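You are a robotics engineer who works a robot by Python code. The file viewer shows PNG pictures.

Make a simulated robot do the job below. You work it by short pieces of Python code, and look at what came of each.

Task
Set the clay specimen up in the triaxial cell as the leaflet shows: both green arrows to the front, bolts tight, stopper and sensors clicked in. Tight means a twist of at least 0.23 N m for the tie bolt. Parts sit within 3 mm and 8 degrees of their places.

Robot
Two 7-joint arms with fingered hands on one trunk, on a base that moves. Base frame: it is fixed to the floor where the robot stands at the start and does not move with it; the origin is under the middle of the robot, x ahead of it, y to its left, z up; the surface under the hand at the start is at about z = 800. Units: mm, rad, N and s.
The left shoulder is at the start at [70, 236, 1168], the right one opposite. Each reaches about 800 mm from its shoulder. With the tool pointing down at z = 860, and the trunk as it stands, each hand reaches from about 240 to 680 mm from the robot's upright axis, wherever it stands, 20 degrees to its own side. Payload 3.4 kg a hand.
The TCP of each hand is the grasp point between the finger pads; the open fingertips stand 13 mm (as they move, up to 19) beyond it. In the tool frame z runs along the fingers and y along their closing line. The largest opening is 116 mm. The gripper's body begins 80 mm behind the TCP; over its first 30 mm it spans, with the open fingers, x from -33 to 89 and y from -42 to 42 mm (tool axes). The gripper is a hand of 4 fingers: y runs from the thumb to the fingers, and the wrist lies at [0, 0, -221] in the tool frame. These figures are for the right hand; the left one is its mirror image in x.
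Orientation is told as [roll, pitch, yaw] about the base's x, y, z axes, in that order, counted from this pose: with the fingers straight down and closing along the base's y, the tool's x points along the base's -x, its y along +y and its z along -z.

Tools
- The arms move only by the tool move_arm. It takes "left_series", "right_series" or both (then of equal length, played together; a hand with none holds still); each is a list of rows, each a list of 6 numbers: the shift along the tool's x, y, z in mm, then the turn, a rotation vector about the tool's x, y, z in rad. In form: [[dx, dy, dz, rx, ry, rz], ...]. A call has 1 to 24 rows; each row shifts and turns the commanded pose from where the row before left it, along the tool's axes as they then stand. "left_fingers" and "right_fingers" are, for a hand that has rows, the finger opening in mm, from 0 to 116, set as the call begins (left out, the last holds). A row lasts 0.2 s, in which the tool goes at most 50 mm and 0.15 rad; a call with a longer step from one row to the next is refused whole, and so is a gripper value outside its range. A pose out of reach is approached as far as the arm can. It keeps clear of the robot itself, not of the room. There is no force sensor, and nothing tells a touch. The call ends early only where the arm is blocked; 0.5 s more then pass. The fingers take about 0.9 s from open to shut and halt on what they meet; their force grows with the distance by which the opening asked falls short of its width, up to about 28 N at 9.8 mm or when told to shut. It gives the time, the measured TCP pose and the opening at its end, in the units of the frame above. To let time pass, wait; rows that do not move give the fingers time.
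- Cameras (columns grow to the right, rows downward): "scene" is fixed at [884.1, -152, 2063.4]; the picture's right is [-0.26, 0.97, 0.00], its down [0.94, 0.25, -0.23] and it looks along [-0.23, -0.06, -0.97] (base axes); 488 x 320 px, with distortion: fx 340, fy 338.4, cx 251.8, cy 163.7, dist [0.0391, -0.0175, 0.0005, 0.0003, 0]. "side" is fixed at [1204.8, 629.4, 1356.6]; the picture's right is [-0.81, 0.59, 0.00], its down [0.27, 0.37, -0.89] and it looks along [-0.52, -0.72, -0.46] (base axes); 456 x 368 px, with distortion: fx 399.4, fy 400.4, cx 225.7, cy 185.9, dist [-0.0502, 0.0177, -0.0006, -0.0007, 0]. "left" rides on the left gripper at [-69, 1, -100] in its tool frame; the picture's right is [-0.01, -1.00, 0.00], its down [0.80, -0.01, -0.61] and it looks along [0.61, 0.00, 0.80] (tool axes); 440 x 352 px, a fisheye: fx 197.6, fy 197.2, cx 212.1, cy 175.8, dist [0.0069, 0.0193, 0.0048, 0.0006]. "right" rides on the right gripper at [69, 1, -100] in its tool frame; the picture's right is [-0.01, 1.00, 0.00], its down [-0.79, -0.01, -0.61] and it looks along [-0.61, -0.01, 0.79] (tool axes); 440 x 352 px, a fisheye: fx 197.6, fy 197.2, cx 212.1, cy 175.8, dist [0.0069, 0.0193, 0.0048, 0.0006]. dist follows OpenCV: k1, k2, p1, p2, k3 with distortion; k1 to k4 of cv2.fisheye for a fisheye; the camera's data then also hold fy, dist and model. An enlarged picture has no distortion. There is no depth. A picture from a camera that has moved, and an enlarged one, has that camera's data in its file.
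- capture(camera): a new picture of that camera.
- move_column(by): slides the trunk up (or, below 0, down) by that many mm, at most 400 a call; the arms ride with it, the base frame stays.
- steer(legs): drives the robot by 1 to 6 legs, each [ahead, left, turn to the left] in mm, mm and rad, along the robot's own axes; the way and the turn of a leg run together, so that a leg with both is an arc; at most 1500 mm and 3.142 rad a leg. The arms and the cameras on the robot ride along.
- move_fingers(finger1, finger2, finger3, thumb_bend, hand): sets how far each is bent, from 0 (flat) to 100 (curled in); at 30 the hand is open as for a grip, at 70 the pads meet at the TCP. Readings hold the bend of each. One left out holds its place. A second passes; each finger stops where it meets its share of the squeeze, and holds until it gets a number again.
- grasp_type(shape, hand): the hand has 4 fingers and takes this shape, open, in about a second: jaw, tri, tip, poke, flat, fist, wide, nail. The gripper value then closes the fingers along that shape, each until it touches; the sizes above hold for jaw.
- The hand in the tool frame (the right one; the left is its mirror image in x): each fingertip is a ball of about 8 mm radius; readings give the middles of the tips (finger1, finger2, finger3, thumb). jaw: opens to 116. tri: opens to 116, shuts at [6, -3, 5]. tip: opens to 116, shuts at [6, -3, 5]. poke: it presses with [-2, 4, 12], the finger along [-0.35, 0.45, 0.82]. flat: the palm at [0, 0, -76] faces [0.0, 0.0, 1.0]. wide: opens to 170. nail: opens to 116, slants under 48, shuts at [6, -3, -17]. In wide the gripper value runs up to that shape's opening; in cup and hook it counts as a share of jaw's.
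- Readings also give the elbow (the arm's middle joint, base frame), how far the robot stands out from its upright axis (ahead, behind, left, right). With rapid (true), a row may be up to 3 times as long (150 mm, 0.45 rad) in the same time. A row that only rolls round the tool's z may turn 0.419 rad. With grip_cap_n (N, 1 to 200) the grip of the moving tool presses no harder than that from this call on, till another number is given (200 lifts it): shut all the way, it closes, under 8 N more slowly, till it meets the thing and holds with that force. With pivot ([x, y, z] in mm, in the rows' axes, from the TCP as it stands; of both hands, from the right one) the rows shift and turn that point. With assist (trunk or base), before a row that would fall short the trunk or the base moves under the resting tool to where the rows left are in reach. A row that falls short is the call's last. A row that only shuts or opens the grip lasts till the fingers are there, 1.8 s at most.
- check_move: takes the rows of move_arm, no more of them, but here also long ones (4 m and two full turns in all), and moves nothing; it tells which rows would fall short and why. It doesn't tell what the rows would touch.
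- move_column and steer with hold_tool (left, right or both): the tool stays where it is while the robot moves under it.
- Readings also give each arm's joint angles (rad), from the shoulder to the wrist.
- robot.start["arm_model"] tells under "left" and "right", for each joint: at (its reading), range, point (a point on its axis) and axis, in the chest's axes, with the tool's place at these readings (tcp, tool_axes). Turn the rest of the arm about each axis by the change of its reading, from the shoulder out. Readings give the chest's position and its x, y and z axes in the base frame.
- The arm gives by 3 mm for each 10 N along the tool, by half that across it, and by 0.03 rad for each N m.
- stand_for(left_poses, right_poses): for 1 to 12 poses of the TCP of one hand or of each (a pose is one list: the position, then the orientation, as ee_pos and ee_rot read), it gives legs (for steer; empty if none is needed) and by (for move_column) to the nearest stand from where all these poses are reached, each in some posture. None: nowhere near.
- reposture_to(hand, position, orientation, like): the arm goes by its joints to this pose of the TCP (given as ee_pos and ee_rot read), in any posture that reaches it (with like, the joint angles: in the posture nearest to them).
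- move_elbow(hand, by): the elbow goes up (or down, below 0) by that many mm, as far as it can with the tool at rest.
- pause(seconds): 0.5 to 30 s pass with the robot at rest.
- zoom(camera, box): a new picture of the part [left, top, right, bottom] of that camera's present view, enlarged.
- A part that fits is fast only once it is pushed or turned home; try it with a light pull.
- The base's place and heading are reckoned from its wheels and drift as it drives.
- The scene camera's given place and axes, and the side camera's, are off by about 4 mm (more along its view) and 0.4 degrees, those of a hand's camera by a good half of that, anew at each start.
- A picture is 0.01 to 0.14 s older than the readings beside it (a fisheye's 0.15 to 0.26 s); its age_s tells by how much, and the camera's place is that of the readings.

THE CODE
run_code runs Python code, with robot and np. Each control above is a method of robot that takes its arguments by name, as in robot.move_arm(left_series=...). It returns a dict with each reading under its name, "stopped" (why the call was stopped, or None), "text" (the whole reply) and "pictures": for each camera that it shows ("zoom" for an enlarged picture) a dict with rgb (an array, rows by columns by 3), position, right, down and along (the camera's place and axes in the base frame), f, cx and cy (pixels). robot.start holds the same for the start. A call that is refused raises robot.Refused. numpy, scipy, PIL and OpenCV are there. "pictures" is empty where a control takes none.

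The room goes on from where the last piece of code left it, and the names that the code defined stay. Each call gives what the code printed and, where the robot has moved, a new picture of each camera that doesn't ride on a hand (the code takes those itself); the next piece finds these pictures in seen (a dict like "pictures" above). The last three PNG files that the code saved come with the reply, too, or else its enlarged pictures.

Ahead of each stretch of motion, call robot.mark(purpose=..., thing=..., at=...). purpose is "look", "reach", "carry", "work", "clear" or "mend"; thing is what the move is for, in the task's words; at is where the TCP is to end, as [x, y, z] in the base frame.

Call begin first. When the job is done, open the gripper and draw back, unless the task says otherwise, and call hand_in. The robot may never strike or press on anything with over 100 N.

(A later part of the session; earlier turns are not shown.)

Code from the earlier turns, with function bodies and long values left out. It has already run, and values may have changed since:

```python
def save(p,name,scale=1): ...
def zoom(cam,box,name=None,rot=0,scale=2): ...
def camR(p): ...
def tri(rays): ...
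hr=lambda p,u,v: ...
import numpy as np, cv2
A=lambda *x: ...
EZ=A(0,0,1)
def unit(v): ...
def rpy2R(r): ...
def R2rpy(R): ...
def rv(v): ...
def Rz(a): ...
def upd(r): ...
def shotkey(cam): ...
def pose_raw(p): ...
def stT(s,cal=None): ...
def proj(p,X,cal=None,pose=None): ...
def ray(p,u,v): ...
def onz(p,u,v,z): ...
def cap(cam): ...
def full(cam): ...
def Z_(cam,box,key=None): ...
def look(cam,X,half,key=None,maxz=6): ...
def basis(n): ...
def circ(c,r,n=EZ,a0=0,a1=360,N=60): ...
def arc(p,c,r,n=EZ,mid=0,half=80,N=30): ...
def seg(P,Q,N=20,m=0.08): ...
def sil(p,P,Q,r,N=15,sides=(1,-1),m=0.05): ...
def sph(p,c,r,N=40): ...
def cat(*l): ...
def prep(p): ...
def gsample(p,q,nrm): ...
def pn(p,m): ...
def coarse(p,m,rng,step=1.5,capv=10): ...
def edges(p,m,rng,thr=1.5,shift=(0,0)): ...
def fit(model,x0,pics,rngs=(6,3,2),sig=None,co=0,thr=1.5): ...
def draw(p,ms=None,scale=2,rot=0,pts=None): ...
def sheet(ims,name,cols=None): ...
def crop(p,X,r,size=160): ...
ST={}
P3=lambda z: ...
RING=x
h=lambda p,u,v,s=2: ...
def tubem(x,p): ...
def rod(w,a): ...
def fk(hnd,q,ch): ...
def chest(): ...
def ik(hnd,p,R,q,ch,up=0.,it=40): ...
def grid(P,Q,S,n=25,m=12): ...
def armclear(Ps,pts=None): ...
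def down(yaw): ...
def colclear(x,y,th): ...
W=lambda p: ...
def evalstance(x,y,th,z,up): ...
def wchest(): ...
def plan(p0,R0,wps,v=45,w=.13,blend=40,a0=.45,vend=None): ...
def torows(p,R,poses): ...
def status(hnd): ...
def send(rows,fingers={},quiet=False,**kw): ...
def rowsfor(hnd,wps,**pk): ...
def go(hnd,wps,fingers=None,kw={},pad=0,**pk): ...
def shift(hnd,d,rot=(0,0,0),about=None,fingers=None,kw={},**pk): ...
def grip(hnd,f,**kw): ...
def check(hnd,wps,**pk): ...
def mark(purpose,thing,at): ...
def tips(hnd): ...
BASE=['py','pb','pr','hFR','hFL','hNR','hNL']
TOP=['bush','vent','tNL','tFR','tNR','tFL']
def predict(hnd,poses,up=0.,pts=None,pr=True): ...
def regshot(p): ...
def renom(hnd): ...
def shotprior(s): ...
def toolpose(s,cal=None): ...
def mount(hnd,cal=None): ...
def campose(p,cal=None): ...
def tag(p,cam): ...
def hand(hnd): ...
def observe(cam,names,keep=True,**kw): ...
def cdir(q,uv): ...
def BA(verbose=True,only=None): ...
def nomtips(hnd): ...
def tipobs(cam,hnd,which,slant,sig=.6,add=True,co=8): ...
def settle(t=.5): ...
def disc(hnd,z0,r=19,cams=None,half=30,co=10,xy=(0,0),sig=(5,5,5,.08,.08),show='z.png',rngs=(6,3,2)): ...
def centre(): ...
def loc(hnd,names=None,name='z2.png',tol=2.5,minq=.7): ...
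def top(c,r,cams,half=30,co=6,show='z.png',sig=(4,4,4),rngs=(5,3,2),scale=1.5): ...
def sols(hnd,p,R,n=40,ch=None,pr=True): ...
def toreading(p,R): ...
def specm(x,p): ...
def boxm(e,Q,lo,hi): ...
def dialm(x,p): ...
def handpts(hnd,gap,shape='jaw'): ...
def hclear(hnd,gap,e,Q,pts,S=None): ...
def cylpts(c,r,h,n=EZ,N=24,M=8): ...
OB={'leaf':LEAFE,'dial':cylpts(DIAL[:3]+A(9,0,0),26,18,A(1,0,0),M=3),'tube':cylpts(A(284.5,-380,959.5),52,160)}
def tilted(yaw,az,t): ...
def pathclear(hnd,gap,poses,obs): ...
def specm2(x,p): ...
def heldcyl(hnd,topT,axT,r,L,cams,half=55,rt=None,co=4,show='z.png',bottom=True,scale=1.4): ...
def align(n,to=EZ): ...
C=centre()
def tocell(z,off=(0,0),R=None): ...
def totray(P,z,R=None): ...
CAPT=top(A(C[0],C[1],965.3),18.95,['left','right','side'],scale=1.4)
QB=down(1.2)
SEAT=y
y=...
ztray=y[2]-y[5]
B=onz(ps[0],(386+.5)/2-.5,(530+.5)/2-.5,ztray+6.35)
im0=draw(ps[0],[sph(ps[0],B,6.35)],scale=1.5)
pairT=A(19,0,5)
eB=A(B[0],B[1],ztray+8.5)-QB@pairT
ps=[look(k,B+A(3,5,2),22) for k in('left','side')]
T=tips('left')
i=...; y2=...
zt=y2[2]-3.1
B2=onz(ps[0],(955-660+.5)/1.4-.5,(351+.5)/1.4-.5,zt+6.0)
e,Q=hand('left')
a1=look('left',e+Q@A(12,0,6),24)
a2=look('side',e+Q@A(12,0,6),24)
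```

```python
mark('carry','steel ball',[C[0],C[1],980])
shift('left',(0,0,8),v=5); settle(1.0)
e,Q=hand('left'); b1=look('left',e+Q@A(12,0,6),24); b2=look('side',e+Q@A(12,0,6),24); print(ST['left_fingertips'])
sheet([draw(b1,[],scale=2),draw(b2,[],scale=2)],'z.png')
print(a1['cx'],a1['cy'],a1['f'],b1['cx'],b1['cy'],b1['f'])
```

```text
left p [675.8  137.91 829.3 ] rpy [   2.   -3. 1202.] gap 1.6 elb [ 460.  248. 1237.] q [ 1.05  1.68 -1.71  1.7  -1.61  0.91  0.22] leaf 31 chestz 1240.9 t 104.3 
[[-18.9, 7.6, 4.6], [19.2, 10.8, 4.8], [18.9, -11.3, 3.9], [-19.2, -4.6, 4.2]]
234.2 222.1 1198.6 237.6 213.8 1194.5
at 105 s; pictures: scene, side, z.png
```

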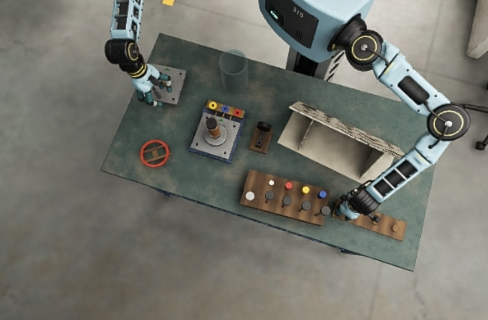

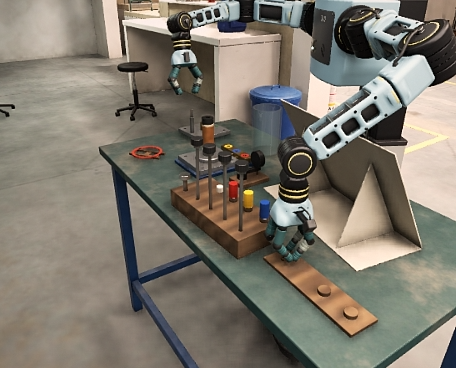

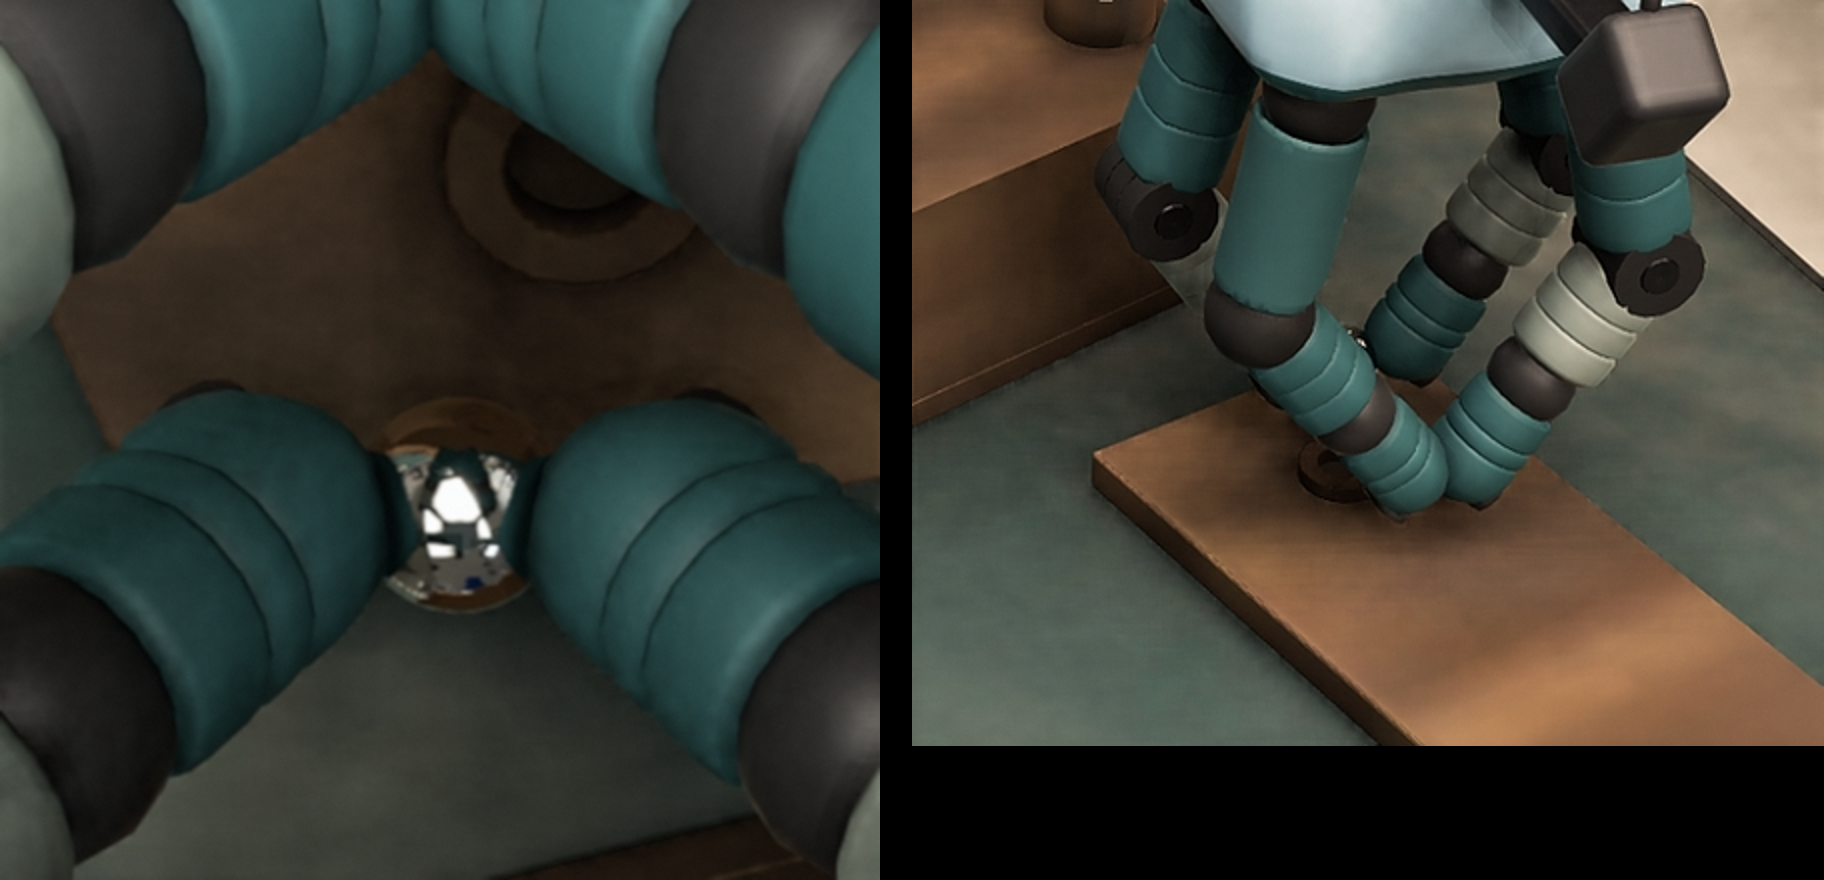

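```python
ballT=A(18.6,.3,7.3)
eC=A(CAPT[0],CAPT[1],0)-QB@A(ballT[0],ballT[1],0); eC[2]=989
p,R=hand('left')
wl=[(p+A(-3,3,60),None),(A(650,125,1085),None),(A(630,-130,1085),None),(eC+A(8,20,70),None),(eC,QB)]
print(pathclear('left',4,plan(p,R,wl,blend=80,v=10),{k:OB[k] for k in('b4','blu')})); predict('left',plan(p,R,wl,blend=80))
go('left',wl,blend=80,v=42,a0=.25); settle()
loc('left',name='z2.png',minq=.8); loc('right',BASE+TOP,name=None,minq=.8)
e,Q=hand('left'); Bc=e+Q@ballT
ps=[look(k,(Bc+CAPT)/2,26) for k in('left','right','side')]
sheet([draw(p,[sph(p,Bc,6),circ(CAPT,19),circ(CAPT,6.8)],scale=1.4) for p in ps],'z.png')
```

```text
{'b4': (40.1, [19.0, -51.0, -36.0]), 'blu': (48.5, [45.0, 0.0, -99.0])}
min clr 40 end clr 54 err 0.0 elb [ 563.  -76. 1154.] q [ 1.21  0.3  -1.24  1.6  -1.92  1.79  1.39]
left p [ 536.17 -375.28  990.9 ] rpy [   2.    2. 1204.] gap 1.5 elb [ 576.  -73. 1195.] q [ 1.37  0.35 -1.42  1.61 -1.76  1.65  1.43] leaf 86 chestz 1245.0 t 110.9 
('left', 1, (534.4, -376.6, 990.7)) [-0.89 -0.21  0.82 -0.01  0.23  0.83] +- [1.26 1.18 0.55 0.21 0.22 0.16]
left p [ 536.28 -375.67  991.46] rpy [   1.    3. 1204.] gap 1.5 elb [ 576.  -73. 1195.] q [ 1.37  0.35 -1.42  1.61 -1.76  1.65  1.43] leaf 86 chestz 1245.0 t 111.4 
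('right', 1, (486.3, -575.2, 1010.3)) [ 0.09  0.52 -0.72 -0.2  -0.45  0.24] +- [1.   1.   0.44 0.24 0.19 0.18]
right p [ 489.64 -576.31 1010.54] rpy [   0. -245. 1303.] gap 43.3 elb [ 172. -646. 1268.] q [ 1.71  0.73 -1.81  1.47 -1.23  1.33  0.39] leaf 424 chestz 1245.0 t 111.4
at 111 s; pictures: scene, side, z2.png, z.png
```

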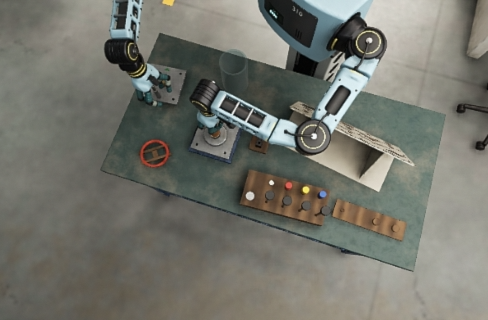

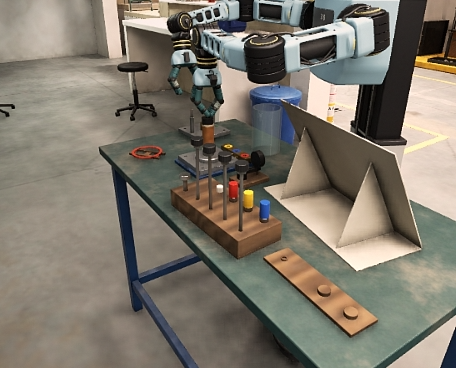

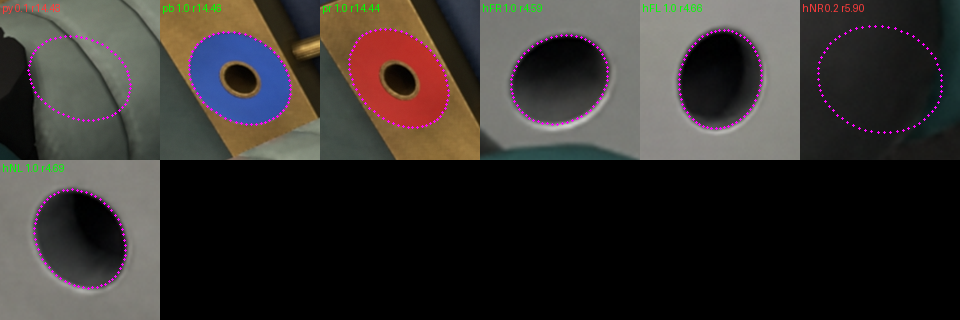

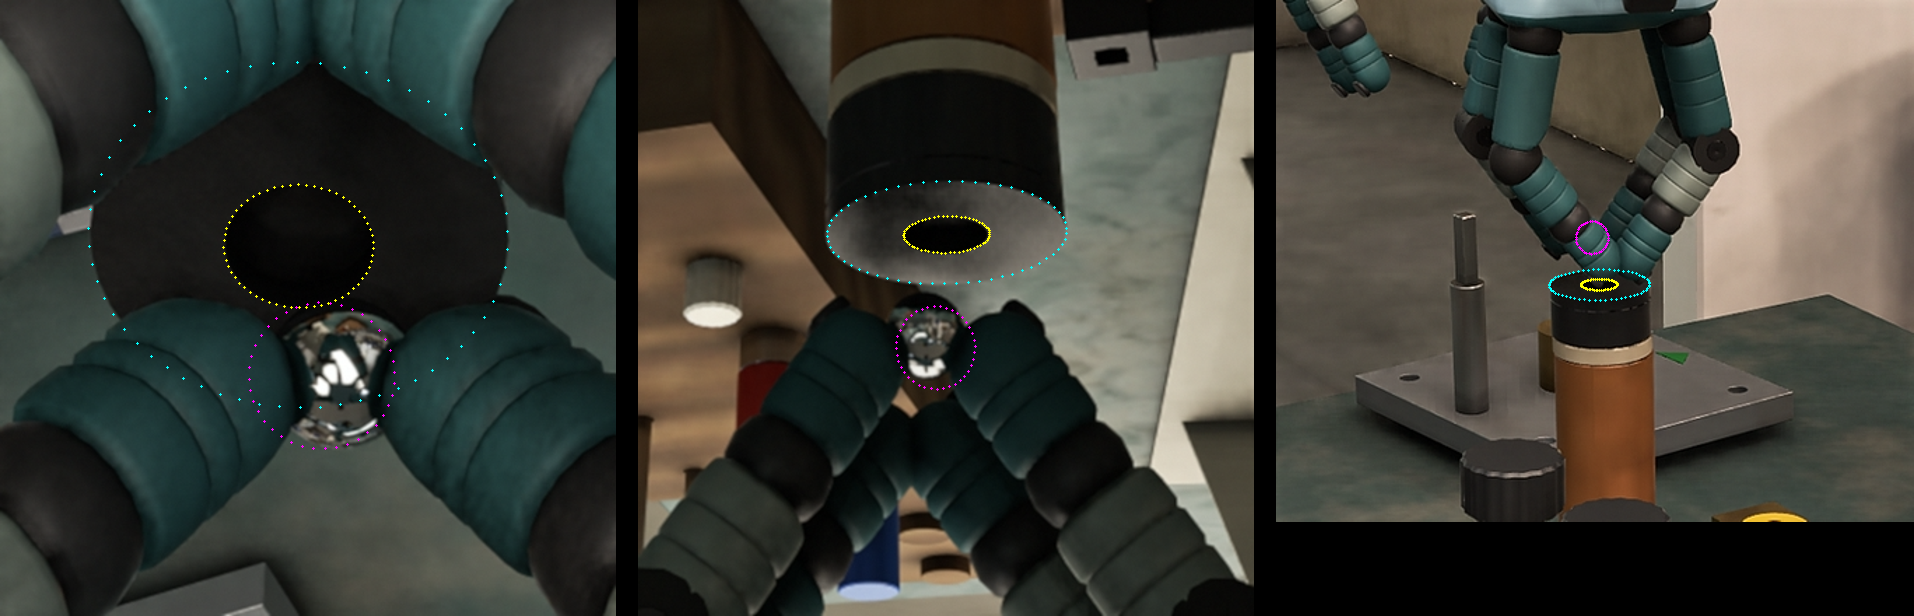

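```python
B3,er=tri([h(ps[0],342,374,1.4),h(ps[1],291,333,1.4)]); print(B3,er,Q.T@(B3-e),ST['left_fingertips'])
pp=[look(k,B3,10) for k in('left','right')]
def brighten(p,g=.55):
    q=dict(p); q['rgb']=(255*(p['rgb']/255.)**g).astype(np.uint8); return q
sheet([draw(brighten(p),[sph(p,B3,6)],scale=2) for p in pp],'z.png')
```

```text
[ 530.15 -394.63  982.45] [0.2579385461904678, 0.25793854619034523] [19.87 -1.09  9.07] [[-18.9, 7.6, 4.6], [20.0, 10.2, 4.1], [18.9, -11.3, 3.9], [-19.2, -4.6, 4.2]]
at 111 s; pictures: z.png
```

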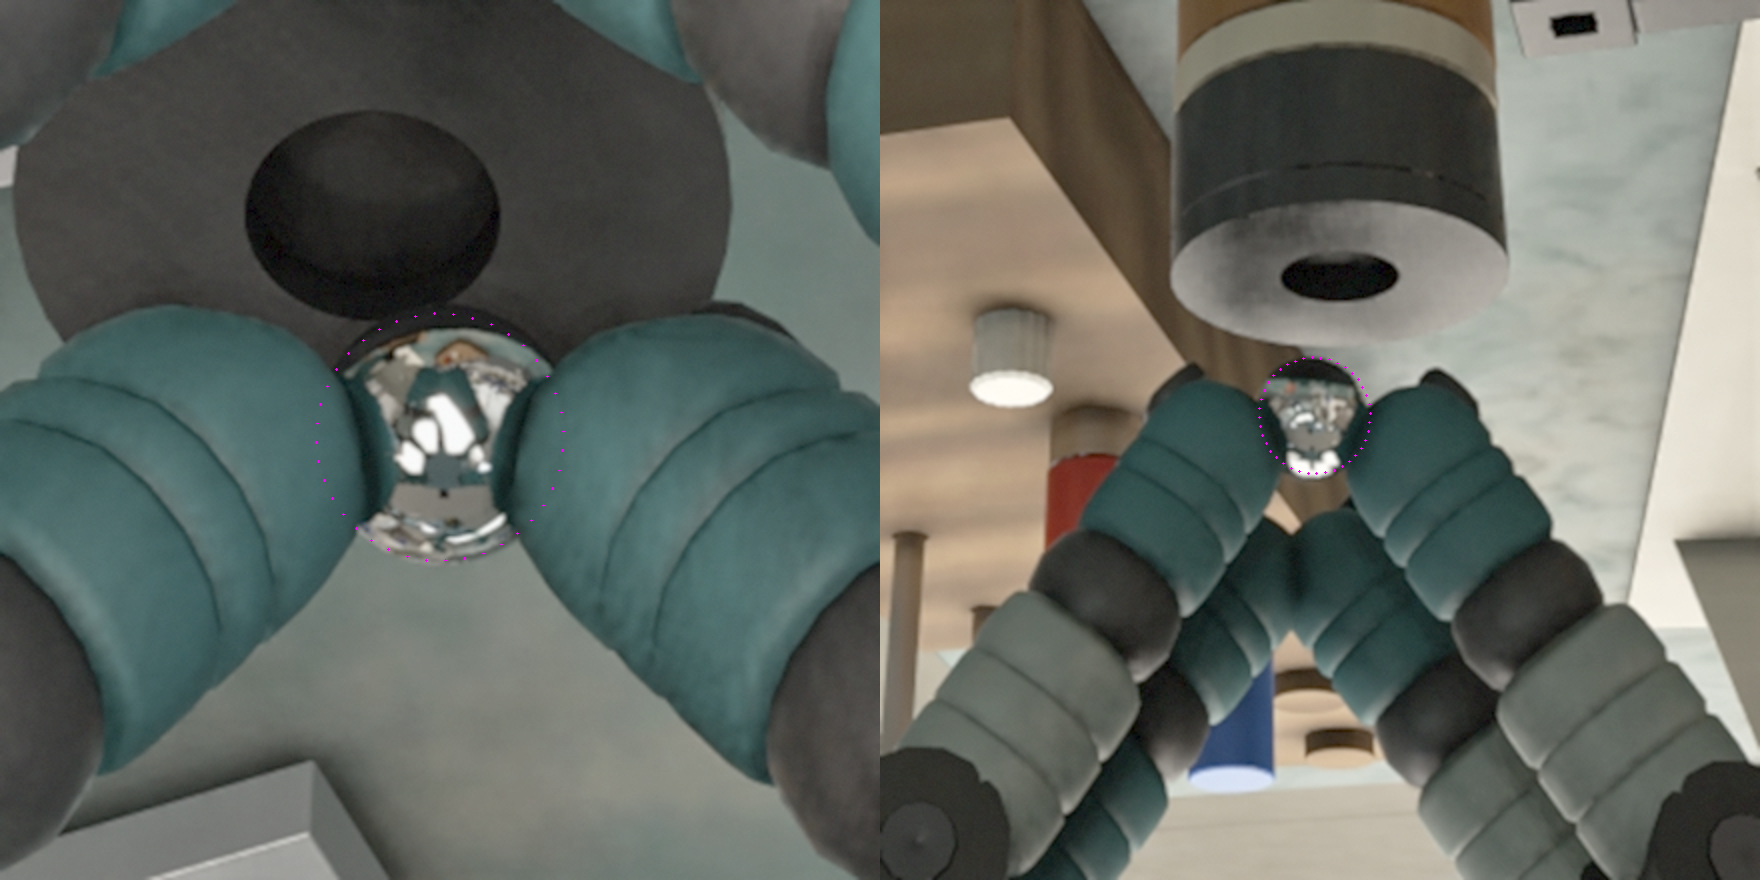

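```python
ballT=Q.T@(B3-e); d=A(CAPT[0]-B3[0],CAPT[1]-B3[1],-11.2)
go('left',[(e+A(d[0],d[1],-4),Q),(e+d,Q)],v=5); settle()
loc('left',name=None,minq=.8); loc('right',BASE+TOP,name=None,minq=.8)
e,Q=hand('left'); Bc=e+Q@ballT; print(Bc-CAPT)
pp=[look(k,Bc,14) for k in('left','right')]
sheet([draw(brighten(p),[sph(p,Bc,6.35),circ(CAPT,19),circ(CAPT,6.8)],scale=2) for p in pp],'z.png')
```

```text
left p [ 533.06 -372.29  979.8 ] rpy [   2.    2. 1204.] gap 1.5 elb [ 576.  -70. 1189.] q [ 1.35  0.35 -1.44  1.63 -1.78  1.63  1.44] leaf 82 chestz 1245.0 t 112.9 
('left', 1, (531.0, -372.9, 979.9)) [-1.09  0.77  1.42  0.08 -0.95  0.34] +- [1.35 1.3  0.62 0.22 0.21 0.21]
left p [ 533.04 -373.1   979.85] rpy [   2.    4. 1204.] gap 1.5 elb [ 576.  -70. 1189.] q [ 1.35  0.35 -1.44  1.63 -1.78  1.63  1.44] leaf 82 chestz 1245.0 t 113.4 
('right', 1, (486.3, -575.2, 1010.3)) [-0.38  0.33 -0.83 -0.2  -0.4   0.24] +- [0.99 1.   0.43 0.24 0.19 0.17]
right p [ 489.64 -576.26 1010.54] rpy [   0. -245. 1303.] gap 43.3 elb [ 173. -646. 1268.] q [ 1.71  0.73 -1.81  1.47 -1.23  1.33  0.39] leaf 424 chestz 1245.0 t 113.4 
[-0.2   0.04  5.  ]
at 113 s; pictures: scene, side, z.png
```

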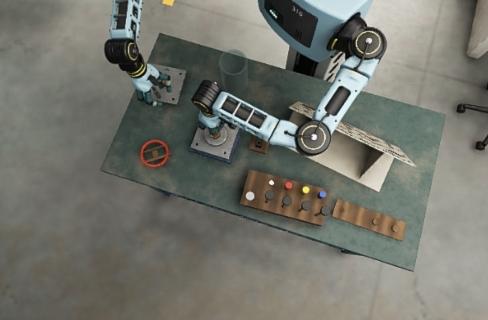

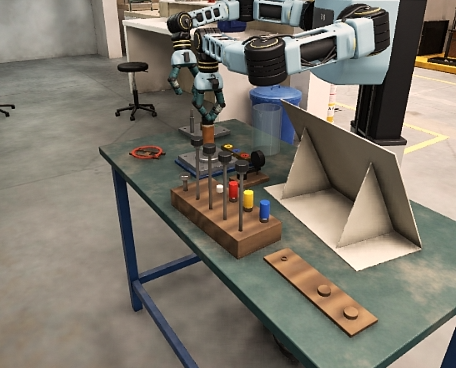

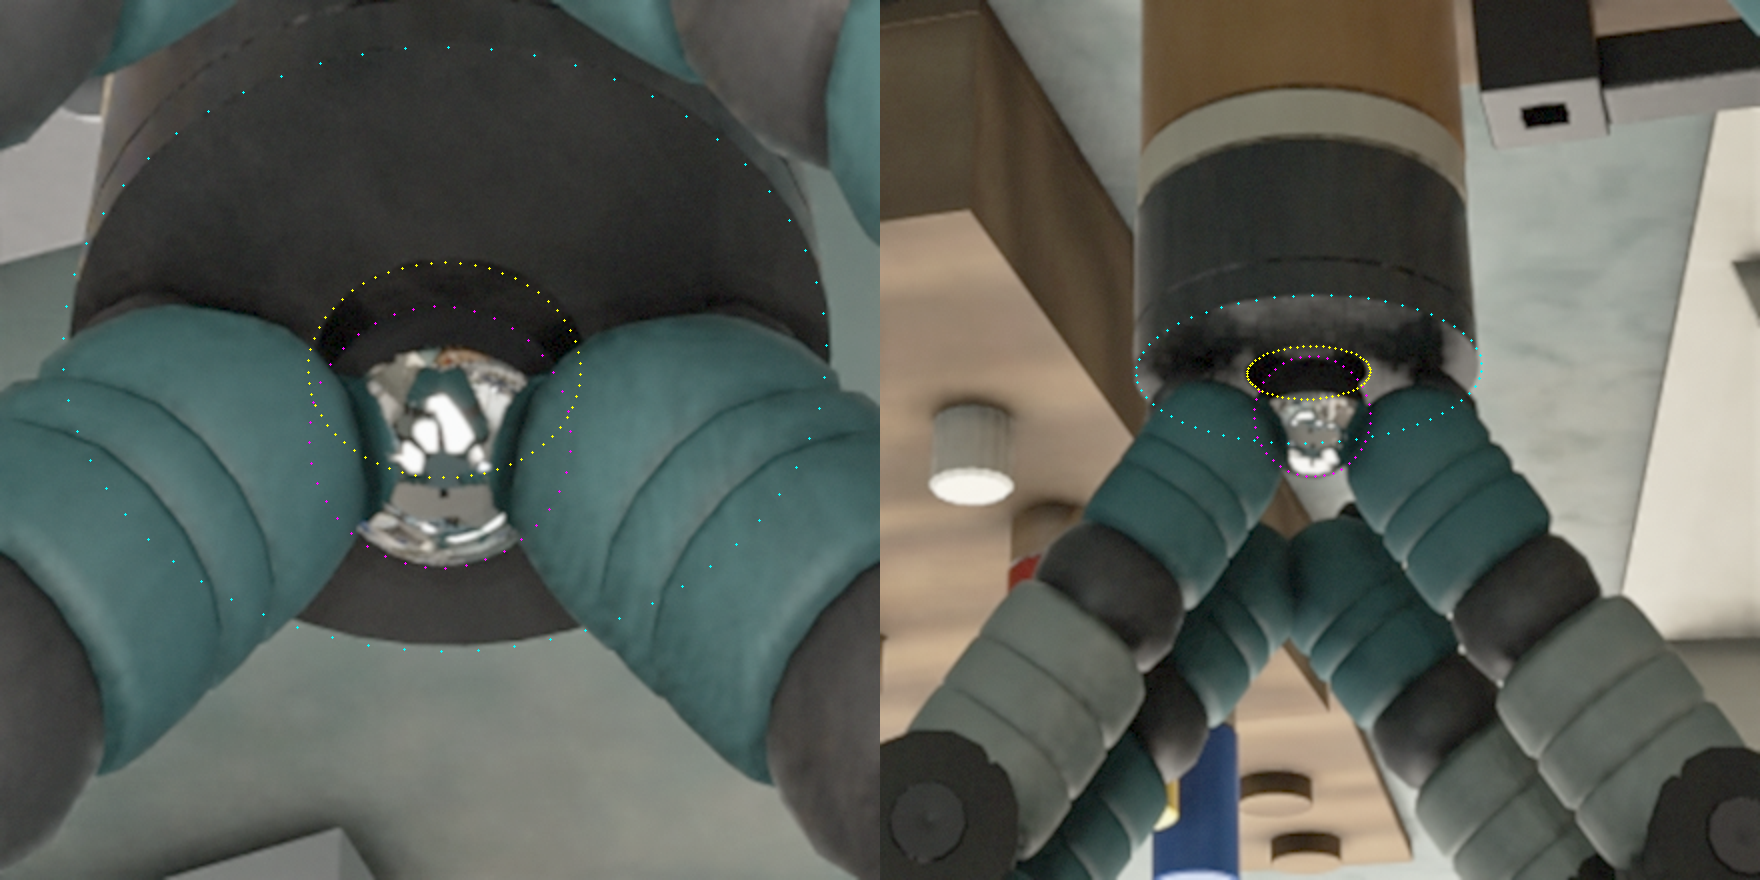

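```python
mark('clear','steel ball',e+EZ*25)
send({'left':[[0,0,-.4,0,0,0],[0,0,-.3,0,0,0],[0]*6,[0]*6,[0,0,-4,0,0,0],[0,0,-10,0,0,0],[0,0,-10,0,0,0]]},{'left':16}); settle()
loc('right',BASE+TOP,name=None,minq=.8)
Bs=CAPT+EZ*2.35
pp=[look(k,Bs,22) for k in('left','right','side')]
sheet([draw(brighten(p),[sph(p,Bs,6.35),circ(CAPT,19)],scale=1.4) for p in pp],'z.png')
```

```text
left p [ 532.05 -371.8  1003.8 ] rpy [   1.    2. 1204.] gap 16.3 elb [ 578.  -71. 1200.] q [ 1.38  0.36 -1.41  1.64 -1.74  1.68  1.45] leaf 90 chestz 1245.0 t 115.9 
('right', 1, (486.3, -575.1, 1010.3)) [ 0.1   0.58 -0.57 -0.11 -0.57  0.23] +- [1.   1.01 0.44 0.24 0.19 0.18]
right p [ 489.72 -576.3  1010.54] rpy [   0. -245. 1303.] gap 43.3 elb [ 173. -646. 1268.] q [ 1.71  0.73 -1.81  1.47 -1.23  1.33  0.39] leaf 424 chestz 1245.0 t 116.4
at 116 s; pictures: scene, side, z.png
```

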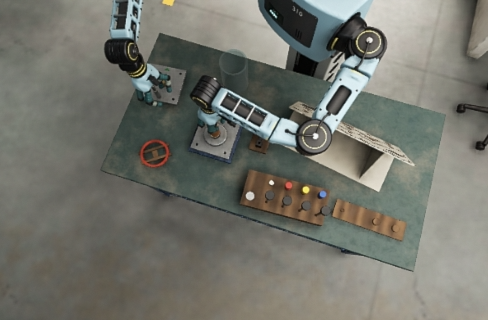

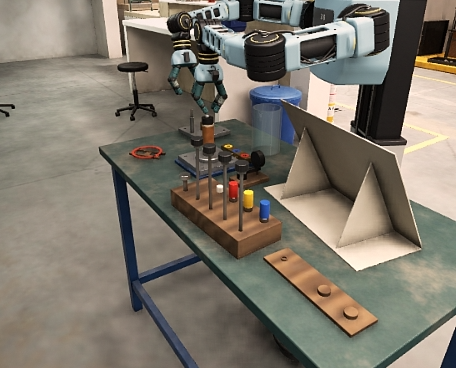

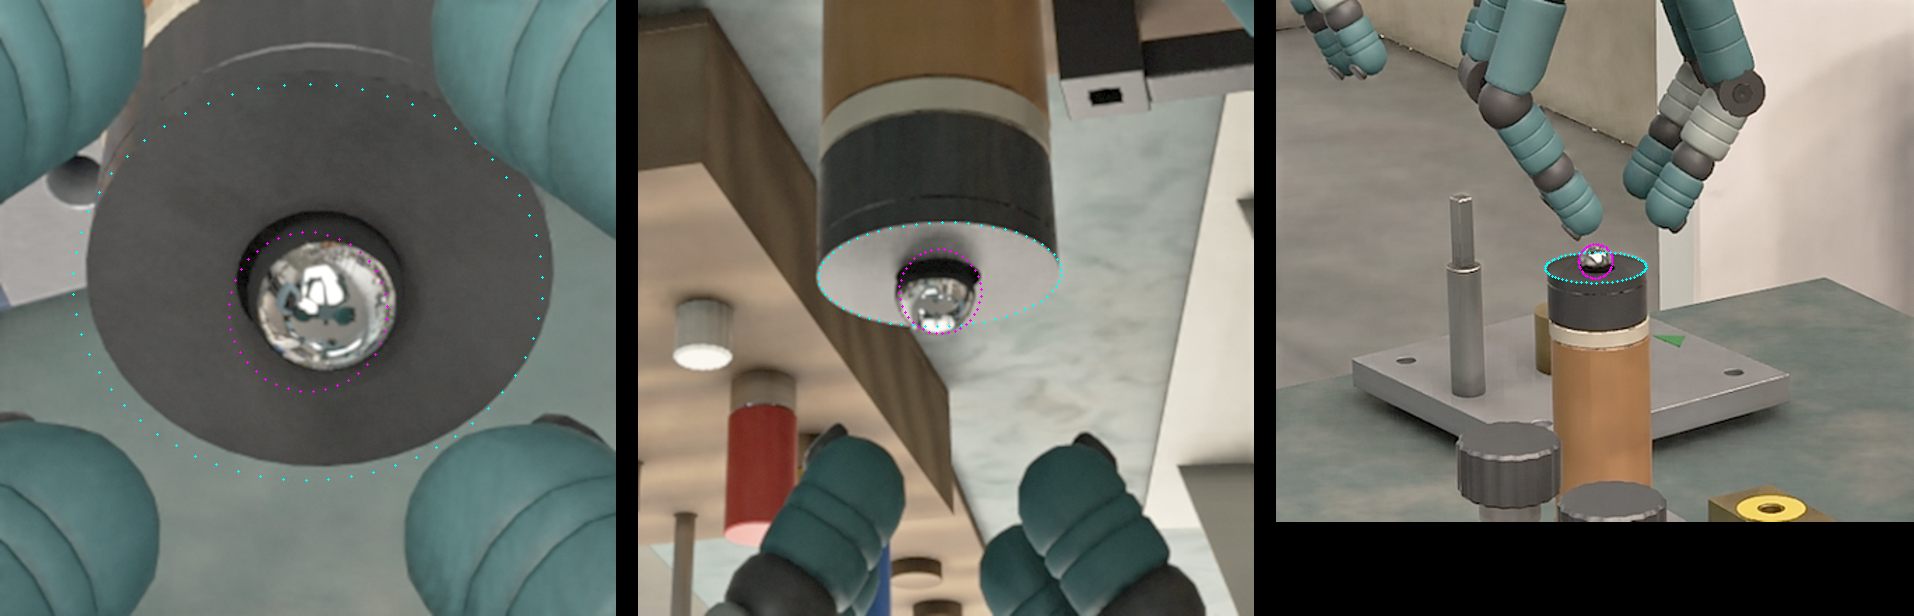

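```python
BA(); C=centre(); print(C)
ps=[look(k,RING[:3],75) for k in('side','scene')]
def ringm(x,p,n=EZ,ro=53.2,ri=45.9,t=4.7):
    c=np.asarray(x[:3]); return cat(arc(p,c,ro,n,mid=180,half=100),arc(p,c,ri,n,half=70),arc(p,c-n*t,ro,n,half=70),arc(p,c-n*t,ri,n,mid=180,half=60))
x,i=fit(ringm,RING[:3],ps,co=6); print('ring',x,i); RG=x
sheet([draw(p,scale=2) for p in ps],'z.png')
sp=Z_("scene",[125,128,185,178]); zr=RG[2]-4.9
rails=[[onz(sp,u/2,v/2,zr) for u,v in l] for l in([(272,314),(658,193),(666,222),(280,342)],[(304,437),(694,314),(702,343),(312,466)])]
print(np.round(rails,1)); dr=unit(rails[0][1]-rails[0][0]); print(np.degrees(np.arctan2(dr[1],dr[0])))
OB['rails']=np.vstack([grid(r[0],r[1],r[3],40,3) for r in rails]); OB['table']=grid(A(400,-720,799.6),A(740,-720,799.6),A(400,-470,799.6),60,45)
OB['post']=cylpts(A(429,-650.5,917),7,95,M=12,N=8); OB['topplate']=grid(A(298,-585,822),A(439,-580,822),A(304,-726,822),15,15)
OB['stack']=np.vstack([cylpts(A(C[0],C[1],966),19,126,M=20),cylpts(A(C[0],C[1],975),6,9,M=2,N=6)])
OB['plate']=grid(A(400,-462,828),A(600,-462,828),A(400,-320,828),40,28)
def ringpose(c,az,th=1.12): 
    Q=tilted(az,az,th); return np.asarray(c,float)-Q@A(-19,0,5),Q
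q=A(*ST['right_joint angles'])
for az in(150,160,170):
    e_,Q_=ringpose(RG-EZ*2.4,np.radians(az)); print(az,{k:hclear('right',116,e_,Q_,OB[k]) for k in('rails','table','post','topplate')})
    sols('right',e_,Q_,n=14)
for az in(215,230,245):
    e_,Q_=ringpose(C+EZ*9,np.radians(az)); print(az,{k:hclear('right',104,e_,Q_,OB[k]) for k in('stack','plate','post','tube')})
    sols('right',e_,Q_,n=14)
```

```text
scene [-3.15 -2.9   4.53  1.18 -0.1   3.32] +- [1.25 1.04 1.1  1.4  1.63 0.74]
side [-1.36  2.97  3.62 -0.78  2.61  7.2 ] +- [0.6  1.08 1.04 1.4  0.83 1.02]
left [ 1.06  3.19  0.23  1.8   0.48 -0.5 ] +- [0.92 0.81 0.69 0.24 0.27 0.37]
right [ 8.66  3.35  1.81 -0.08  1.62 -1.4 ] +- [0.73 0.71 0.75 0.26 0.3  0.38]
('st', 1) [ 1.67 -0.4   5.41] +- [0.61 0.6  1.03]
('right', 1, (486.3, -575.1, 1010.3)) [ 0.52  0.14 -0.19  0.01 -0.26  0.15] +- [1.06 1.07 0.62 0.29 0.26 0.24]
[ 526.95 -391.33  827.76]
ring [ 649.81 -599.39  812.35] {'inl': 0.98, 'med': 0.2, 'sd': array([0.08, 0.1 , 0.07])}
[[[ 662.2 -661.2  807.4]
  [ 597.3 -561.   807.4]
  [ 605.4 -555.9  807.4]
  [ 669.8 -656.   807.4]]

 [[ 695.7 -639.6  807.4]
  [ 630.6 -539.   807.4]
  [ 638.5 -534.   807.4]
  [ 703.5 -634.4  807.4]]]
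122.94156496455322
150 {'rails': (17.4, [-19.0, -69.0, -28.0]), 'table': (2.5, [-19.0, -66.0, 5.0]), 'post': (100.7, [0.0, 0.0, -221.0]), 'topplate': (86.3, [0.0, 0.0, -221.0])}
  q [ 1.18  0.23 -2.1   1.02 -0.12 -0.77 -2.55] margin 0.45 elb [ 258. -555. 1127.]
  q [ 0.39 -0.05 -0.37  1.02  2.47  0.42 -0.7 ] margin 0.35 elb [ 192. -439. 1004.]
  q [ 0.37 -0.13 -0.23  1.02 -0.68 -0.37  2.28] margin 0.27 elb [ 197. -420. 1003.]
160 {'rails': (10.4, [-19.0, -68.0, -20.0]), 'table': (2.5, [-19.0, -66.0, 5.0]), 'post': (67.0, [0.0, 0.0, -221.0]), 'topplate': (67.1, [0.0, 0.0, -221.0])}
  q [ 0.41  0.06 -0.44  1.05 -0.2  -0.31  2.04] margin 0.46 elb [ 179. -466. 1004.]
  q [ 0.75  0.36 -1.26  1.05  2.72  0.46 -0.04] margin 0.15 elb [ 191. -550. 1056.]
  q [ 0.37 -0.38  0.29  1.05 -2.84  0.34 -2.42] margin 0.03 elb [ 220. -376. 1015.]
170 {'rails': (4.2, [-19.0, -67.0, -12.0]), 'table': (2.6, [-19.0, 66.0, 5.0]), 'post': (33.1, [0.0, 0.0, -221.0]), 'topplate': (56.2, [0.0, 0.0, -221.0])}
  q [ 1.14  0.39 -2.    1.03 -0.65 -0.4  -2.37] margin 0.57 elb [ 226. -583. 1124.]
  q [ 0.4   0.03 -0.26  1.02  0.62 -0.33  1.02] margin 0.43 elb [ 181. -461. 1004.]
  q [ 1.09  0.41 -1.89  1.02  2.5   0.37  0.68] margin 0.37 elb [ 219. -583. 1115.]
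  q [ 0.39 -0.03 -0.16  1.02 -2.5   0.36 -2.25] margin 0.36 elb [ 186. -449. 1003.]
215 {'stack': (18.1, [73.0, 0.0, -104.0]), 'plate': (0.8, [-19.0, -60.0, 5.0]), 'post': (106.8, [0.0, 0.0, -221.0]), 'tube': (46.8, [0.0, 0.0, -221.0])}
  q [ 0.73  0.74 -1.45  1.66  1.9  -0.15  0.5 ] margin 0.85 elb [ 111. -609. 1081.]
  q [ 0.96  0.73 -1.75  1.66  0.46  0.06  2.09] margin 0.81 elb [ 137. -624. 1113.]
  q [ 1.07  0.71 -1.89  1.66 -2.02 -0.12 -1.64] margin 0.67 elb [ 150. -627. 1128.]
  q [-0.03  0.11 -0.28  1.66  1.09 -0.97  0.38] margin 0.52 elb [  74. -422.  972.]
  q [ 0.51  0.69 -1.17  1.66 -1.53  0.3  -2.51] margin 0.49 elb [  91. -587. 1052.]
230 {'stack': (18.1, [73.0, 0.0, -104.0]), 'plate': (0.9, [-19.0, 60.0, 5.0]), 'post': (61.9, [0.0, 0.0, -221.0]), 'tube': (97.1, [0.0, 0.0, -221.0])}
  q [ 0.55  0.61 -1.09  1.47  1.96 -0.65  0.17] margin 0.90 elb [ 114. -579. 1049.]
  q [ 0.14  0.12 -0.28  1.47  1.24 -1.21  0.19] margin 0.52 elb [ 112. -448.  979.]
  q [ 1.27  0.59 -2.12  1.47  0.35  0.41  2.33] margin 0.45 elb [ 192. -623. 1159.]
  q [ 1.37  0.53 -2.28  1.47 -2.5  -0.46 -1.01] margin 0.29 elb [ 209. -619. 1177.]
  q [ 0.29  0.42 -0.65  1.47 -1.57  0.92 -2.9 ] margin 0.10 elb [ 102. -523. 1005.]
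245 {'stack': (18.1, [73.0, 0.0, -104.0]), 'plate': (0.9, [-19.0, -60.0, 5.0]), 'post': (34.6, [0.0, 0.0, -221.0]), 'tube': (101.0, [-19.0, -68.0, -44.0])}
  q [ 0.46  0.32 -0.66  1.21  1.66 -1.21  0.02] margin 0.72 elb [ 150. -524. 1017.]
  q [ 1.43  0.35 -2.43  1.21 -2.66 -0.79 -0.83] margin 0.14 elb [ 248. -592. 1185.]
  q [ 0.34 -0.33  0.29  1.21 -2.45  1.76  2.94] margin 0.06 elb [ 208. -384. 1008.]
at 116 s; pictures: z.png
```

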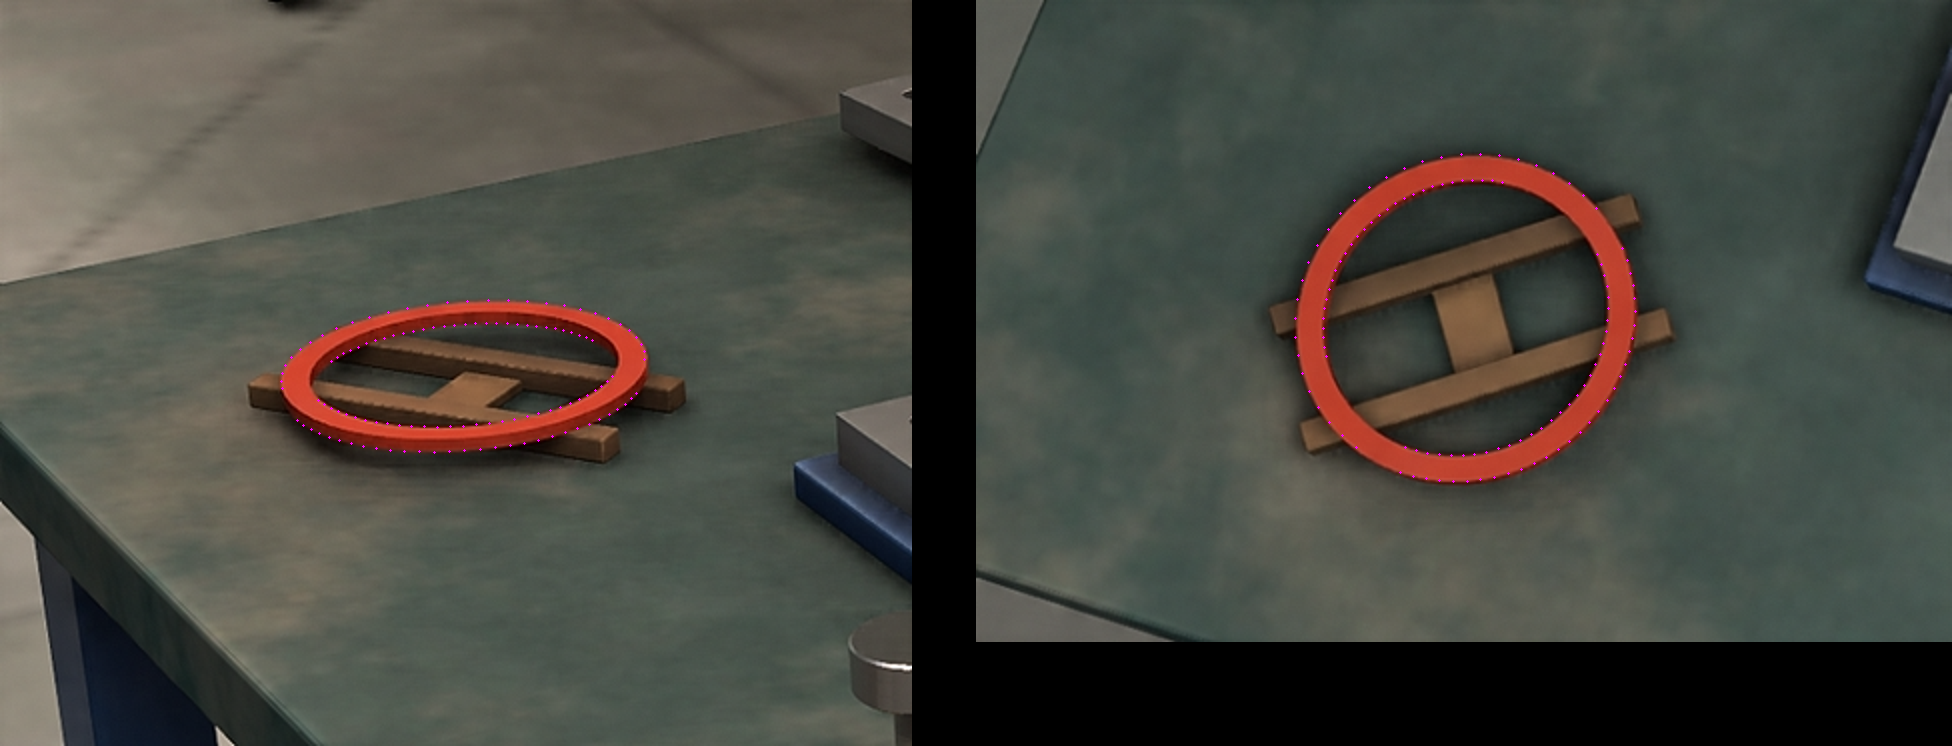

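```python
def ringpose(c,az,th=.94): 
    Q=tilted(az-np.pi,az,th); return np.asarray(c,float)-Q@A(19,0,5),Q
RM=RG-EZ*2.4
for az in(150,160,170):
    e_,Q_=ringpose(RM,np.radians(az)); print(az,{k:hclear('right',116,e_,Q_,OB[k]) for k in('rails','table','post','topplate')})
for az in(200,215,230):
    e_,Q_=ringpose(C+EZ*9,np.radians(az)); print(az,{k:hclear('right',104,e_,Q_,OB[k]) for k in('stack','plate','post','tube')})
def simpath(hnd,keys,obs,n=8,q=None,ch=None,off=None):
    ch=ch or wchest(); q=A(*ST[hnd+'_joint angles']) if q is None else q
    p,R=keys[0]
    for P,Q in keys[1:]:
        cl={k:1e9 for k in obs}; m6=9
        for pp,RR in plan(p,R,[(P,Q)],v=15,w=.06,a0=1.5):
            q,e,Ps=ik(hnd,pp,RR,q,ch,it=n); m6=min(m6,abs(q[5]))
            for k in obs: cl[k]=min(cl[k],round(armclear(Ps,OB[k])))
        print('  ',np.round(P),'err %.1f'%e,q,'elb',Ps[3].round(),'min q6 %.2f'%m6,cl); p,R=P,Q
    return q
e0,Q0=hand('right')
for azp,azq in((160,215),(168,210)):
    keys=[(e0,Q0),ringpose(RM+A(0,0,120),np.radians(azp),.8),ringpose(RM,np.radians(azp)),ringpose(RM+A(0,0,100),np.radians(azp)),ringpose(A(600,-520,1000),np.radians((azp+azq)/2)),ringpose(A(C[0],C[1],1000),np.radians(azq)),ringpose(C+EZ*9,np.radians(azq))]
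    print(azp,azq); simpath('right',keys,['tube','post'])
    print(robot.check_move(right_series=torows(e0,Q0,keys[1:]))['text'])
```

```text
150 {'rails': (21.1, [19.0, 68.0, -20.0]), 'table': (2.5, [19.0, 66.0, 5.0]), 'post': (103.5, [0.0, 0.0, -221.0]), 'topplate': (93.7, [73.0, 0.0, -104.0])}
160 {'rails': (14.1, [19.0, 68.0, -20.0]), 'table': (2.5, [19.0, 66.0, 5.0]), 'post': (75.1, [0.0, 0.0, -221.0]), 'topplate': (79.9, [73.0, 0.0, -104.0])}
170 {'rails': (6.9, [19.0, 67.0, -12.0]), 'table': (2.6, [19.0, -66.0, 5.0]), 'post': (48.5, [0.0, 0.0, -221.0]), 'topplate': (72.2, [73.0, 0.0, -104.0])}
200 {'stack': (18.4, [-45.0, 0.0, -99.0]), 'plate': (0.9, [19.0, 60.0, 5.0]), 'post': (164.5, [0.0, 0.0, -221.0]), 'tube': (11.3, [0.0, 0.0, -221.0])}
215 {'stack': (18.4, [-45.0, 0.0, -99.0]), 'plate': (0.8, [19.0, 60.0, 5.0]), 'post': (123.5, [0.0, 0.0, -221.0]), 'tube': (51.5, [0.0, 0.0, -221.0])}
230 {'stack': (18.4, [-45.0, 0.0, -99.0]), 'plate': (0.9, [19.0, -60.0, 5.0]), 'post': (89.7, [0.0, 0.0, -221.0]), 'tube': (95.2, [0.0, 0.0, -221.0])}
160 215
   [ 659. -603.  947.] err 0.0 [ 1.41  0.49 -1.79  1.34 -2.39  0.72  2.68] elb [ 228. -612. 1199.] min q6 0.58 {'tube': 192, 'post': 161}
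   [ 657. -602.  828.] err 32.7 [ 1.04  0.37 -1.66  1.05 -2.85  0.51  2.98] elb [ 225. -573. 1109.] min q6 0.51 {'tube': 100, 'post': 62}
   [ 657. -602.  928.] err 0.0 [ 1.34  0.51 -1.83  1.38 -2.76  0.66  2.98] elb [ 218. -614. 1180.] min q6 0.54 {'tube': 109, 'post': 68}
   [ 607. -519. 1018.] err 0.0 [ 1.91  0.64 -2.29  1.81 -2.61  0.29  2.97] elb [ 184. -635. 1304.] min q6 0.29 {'tube': 162, 'post': 132}
   [ 533. -387. 1018.] err 0.0 [ 1.99  0.64 -2.35  2.07 -2.75  0.09  2.88] elb [ 178. -633. 1320.] min q6 0.09 {'tube': 155, 'post': 197}
   [ 533. -387.  855.] err 0.0 [ 1.25  0.65 -2.02  1.72 -2.85  0.09  2.49] elb [ 179. -630. 1160.] min q6 0.09 {'tube': 43, 'post': 116}
right hand would fall short: row 2 (row 2: joint 5, 7 at its end (1 is at the shoulder); short by 19.0 mm and 0.035 rad; another posture of the arm reaches the last pose; with assist the robot looks for a place from which the rows are in reach)
right fingertips at the last pose, as now bent (base frame): [[510.0, -366.0, 837.0], [527.0, -354.0, 869.0], [560.0, -401.0, 869.0], [542.0, -414.0, 838.0]]
168 210
   [ 659. -601.  947.] err 0.0 [ 1.49  0.51 -1.91  1.33 -2.24  0.55  2.53] elb [ 225. -617. 1215.] min q6 0.51 {'tube': 203, 'post': 154}
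   [ 657. -601.  828.] err 0.3 [ 0.9   0.4  -1.39  1.03 -2.85  0.37  2.52] elb [ 205. -571. 1086.] min q6 0.37 {'tube': 99, 'post': 41}
   [ 657. -601.  928.] err 0.0 [ 1.21  0.57 -1.63  1.37 -2.66  0.55  2.64] elb [ 198. -618. 1157.] min q6 0.41 {'tube': 109, 'post': 49}
   [ 607. -519. 1018.] err 0.0 [ 1.72  0.74 -2.05  1.8  -2.33  0.36  2.51] elb [ 167. -648. 1265.] min q6 0.36 {'tube': 166, 'post': 120}
   [ 533. -388. 1018.] err 0.0 [ 1.77  0.77 -2.1   2.12 -2.37  0.31  2.41] elb [ 160. -650. 1272.] min q6 0.31 {'tube': 149, 'post': 196}
   [ 533. -388.  855.] err 0.0 [ 1.03  0.7  -1.76  1.76 -2.62  0.24  2.13] elb [ 150. -625. 1123.] min q6 0.24 {'tube': 29, 'post': 128}
every row is in reach
right fingertips at the last pose, as now bent (base frame): [[512.0, -365.0, 837.0], [531.0, -354.0, 869.0], [559.0, -404.0, 869.0], [540.0, -415.0, 838.0]]
at 116 s; pictures: scene, side
```

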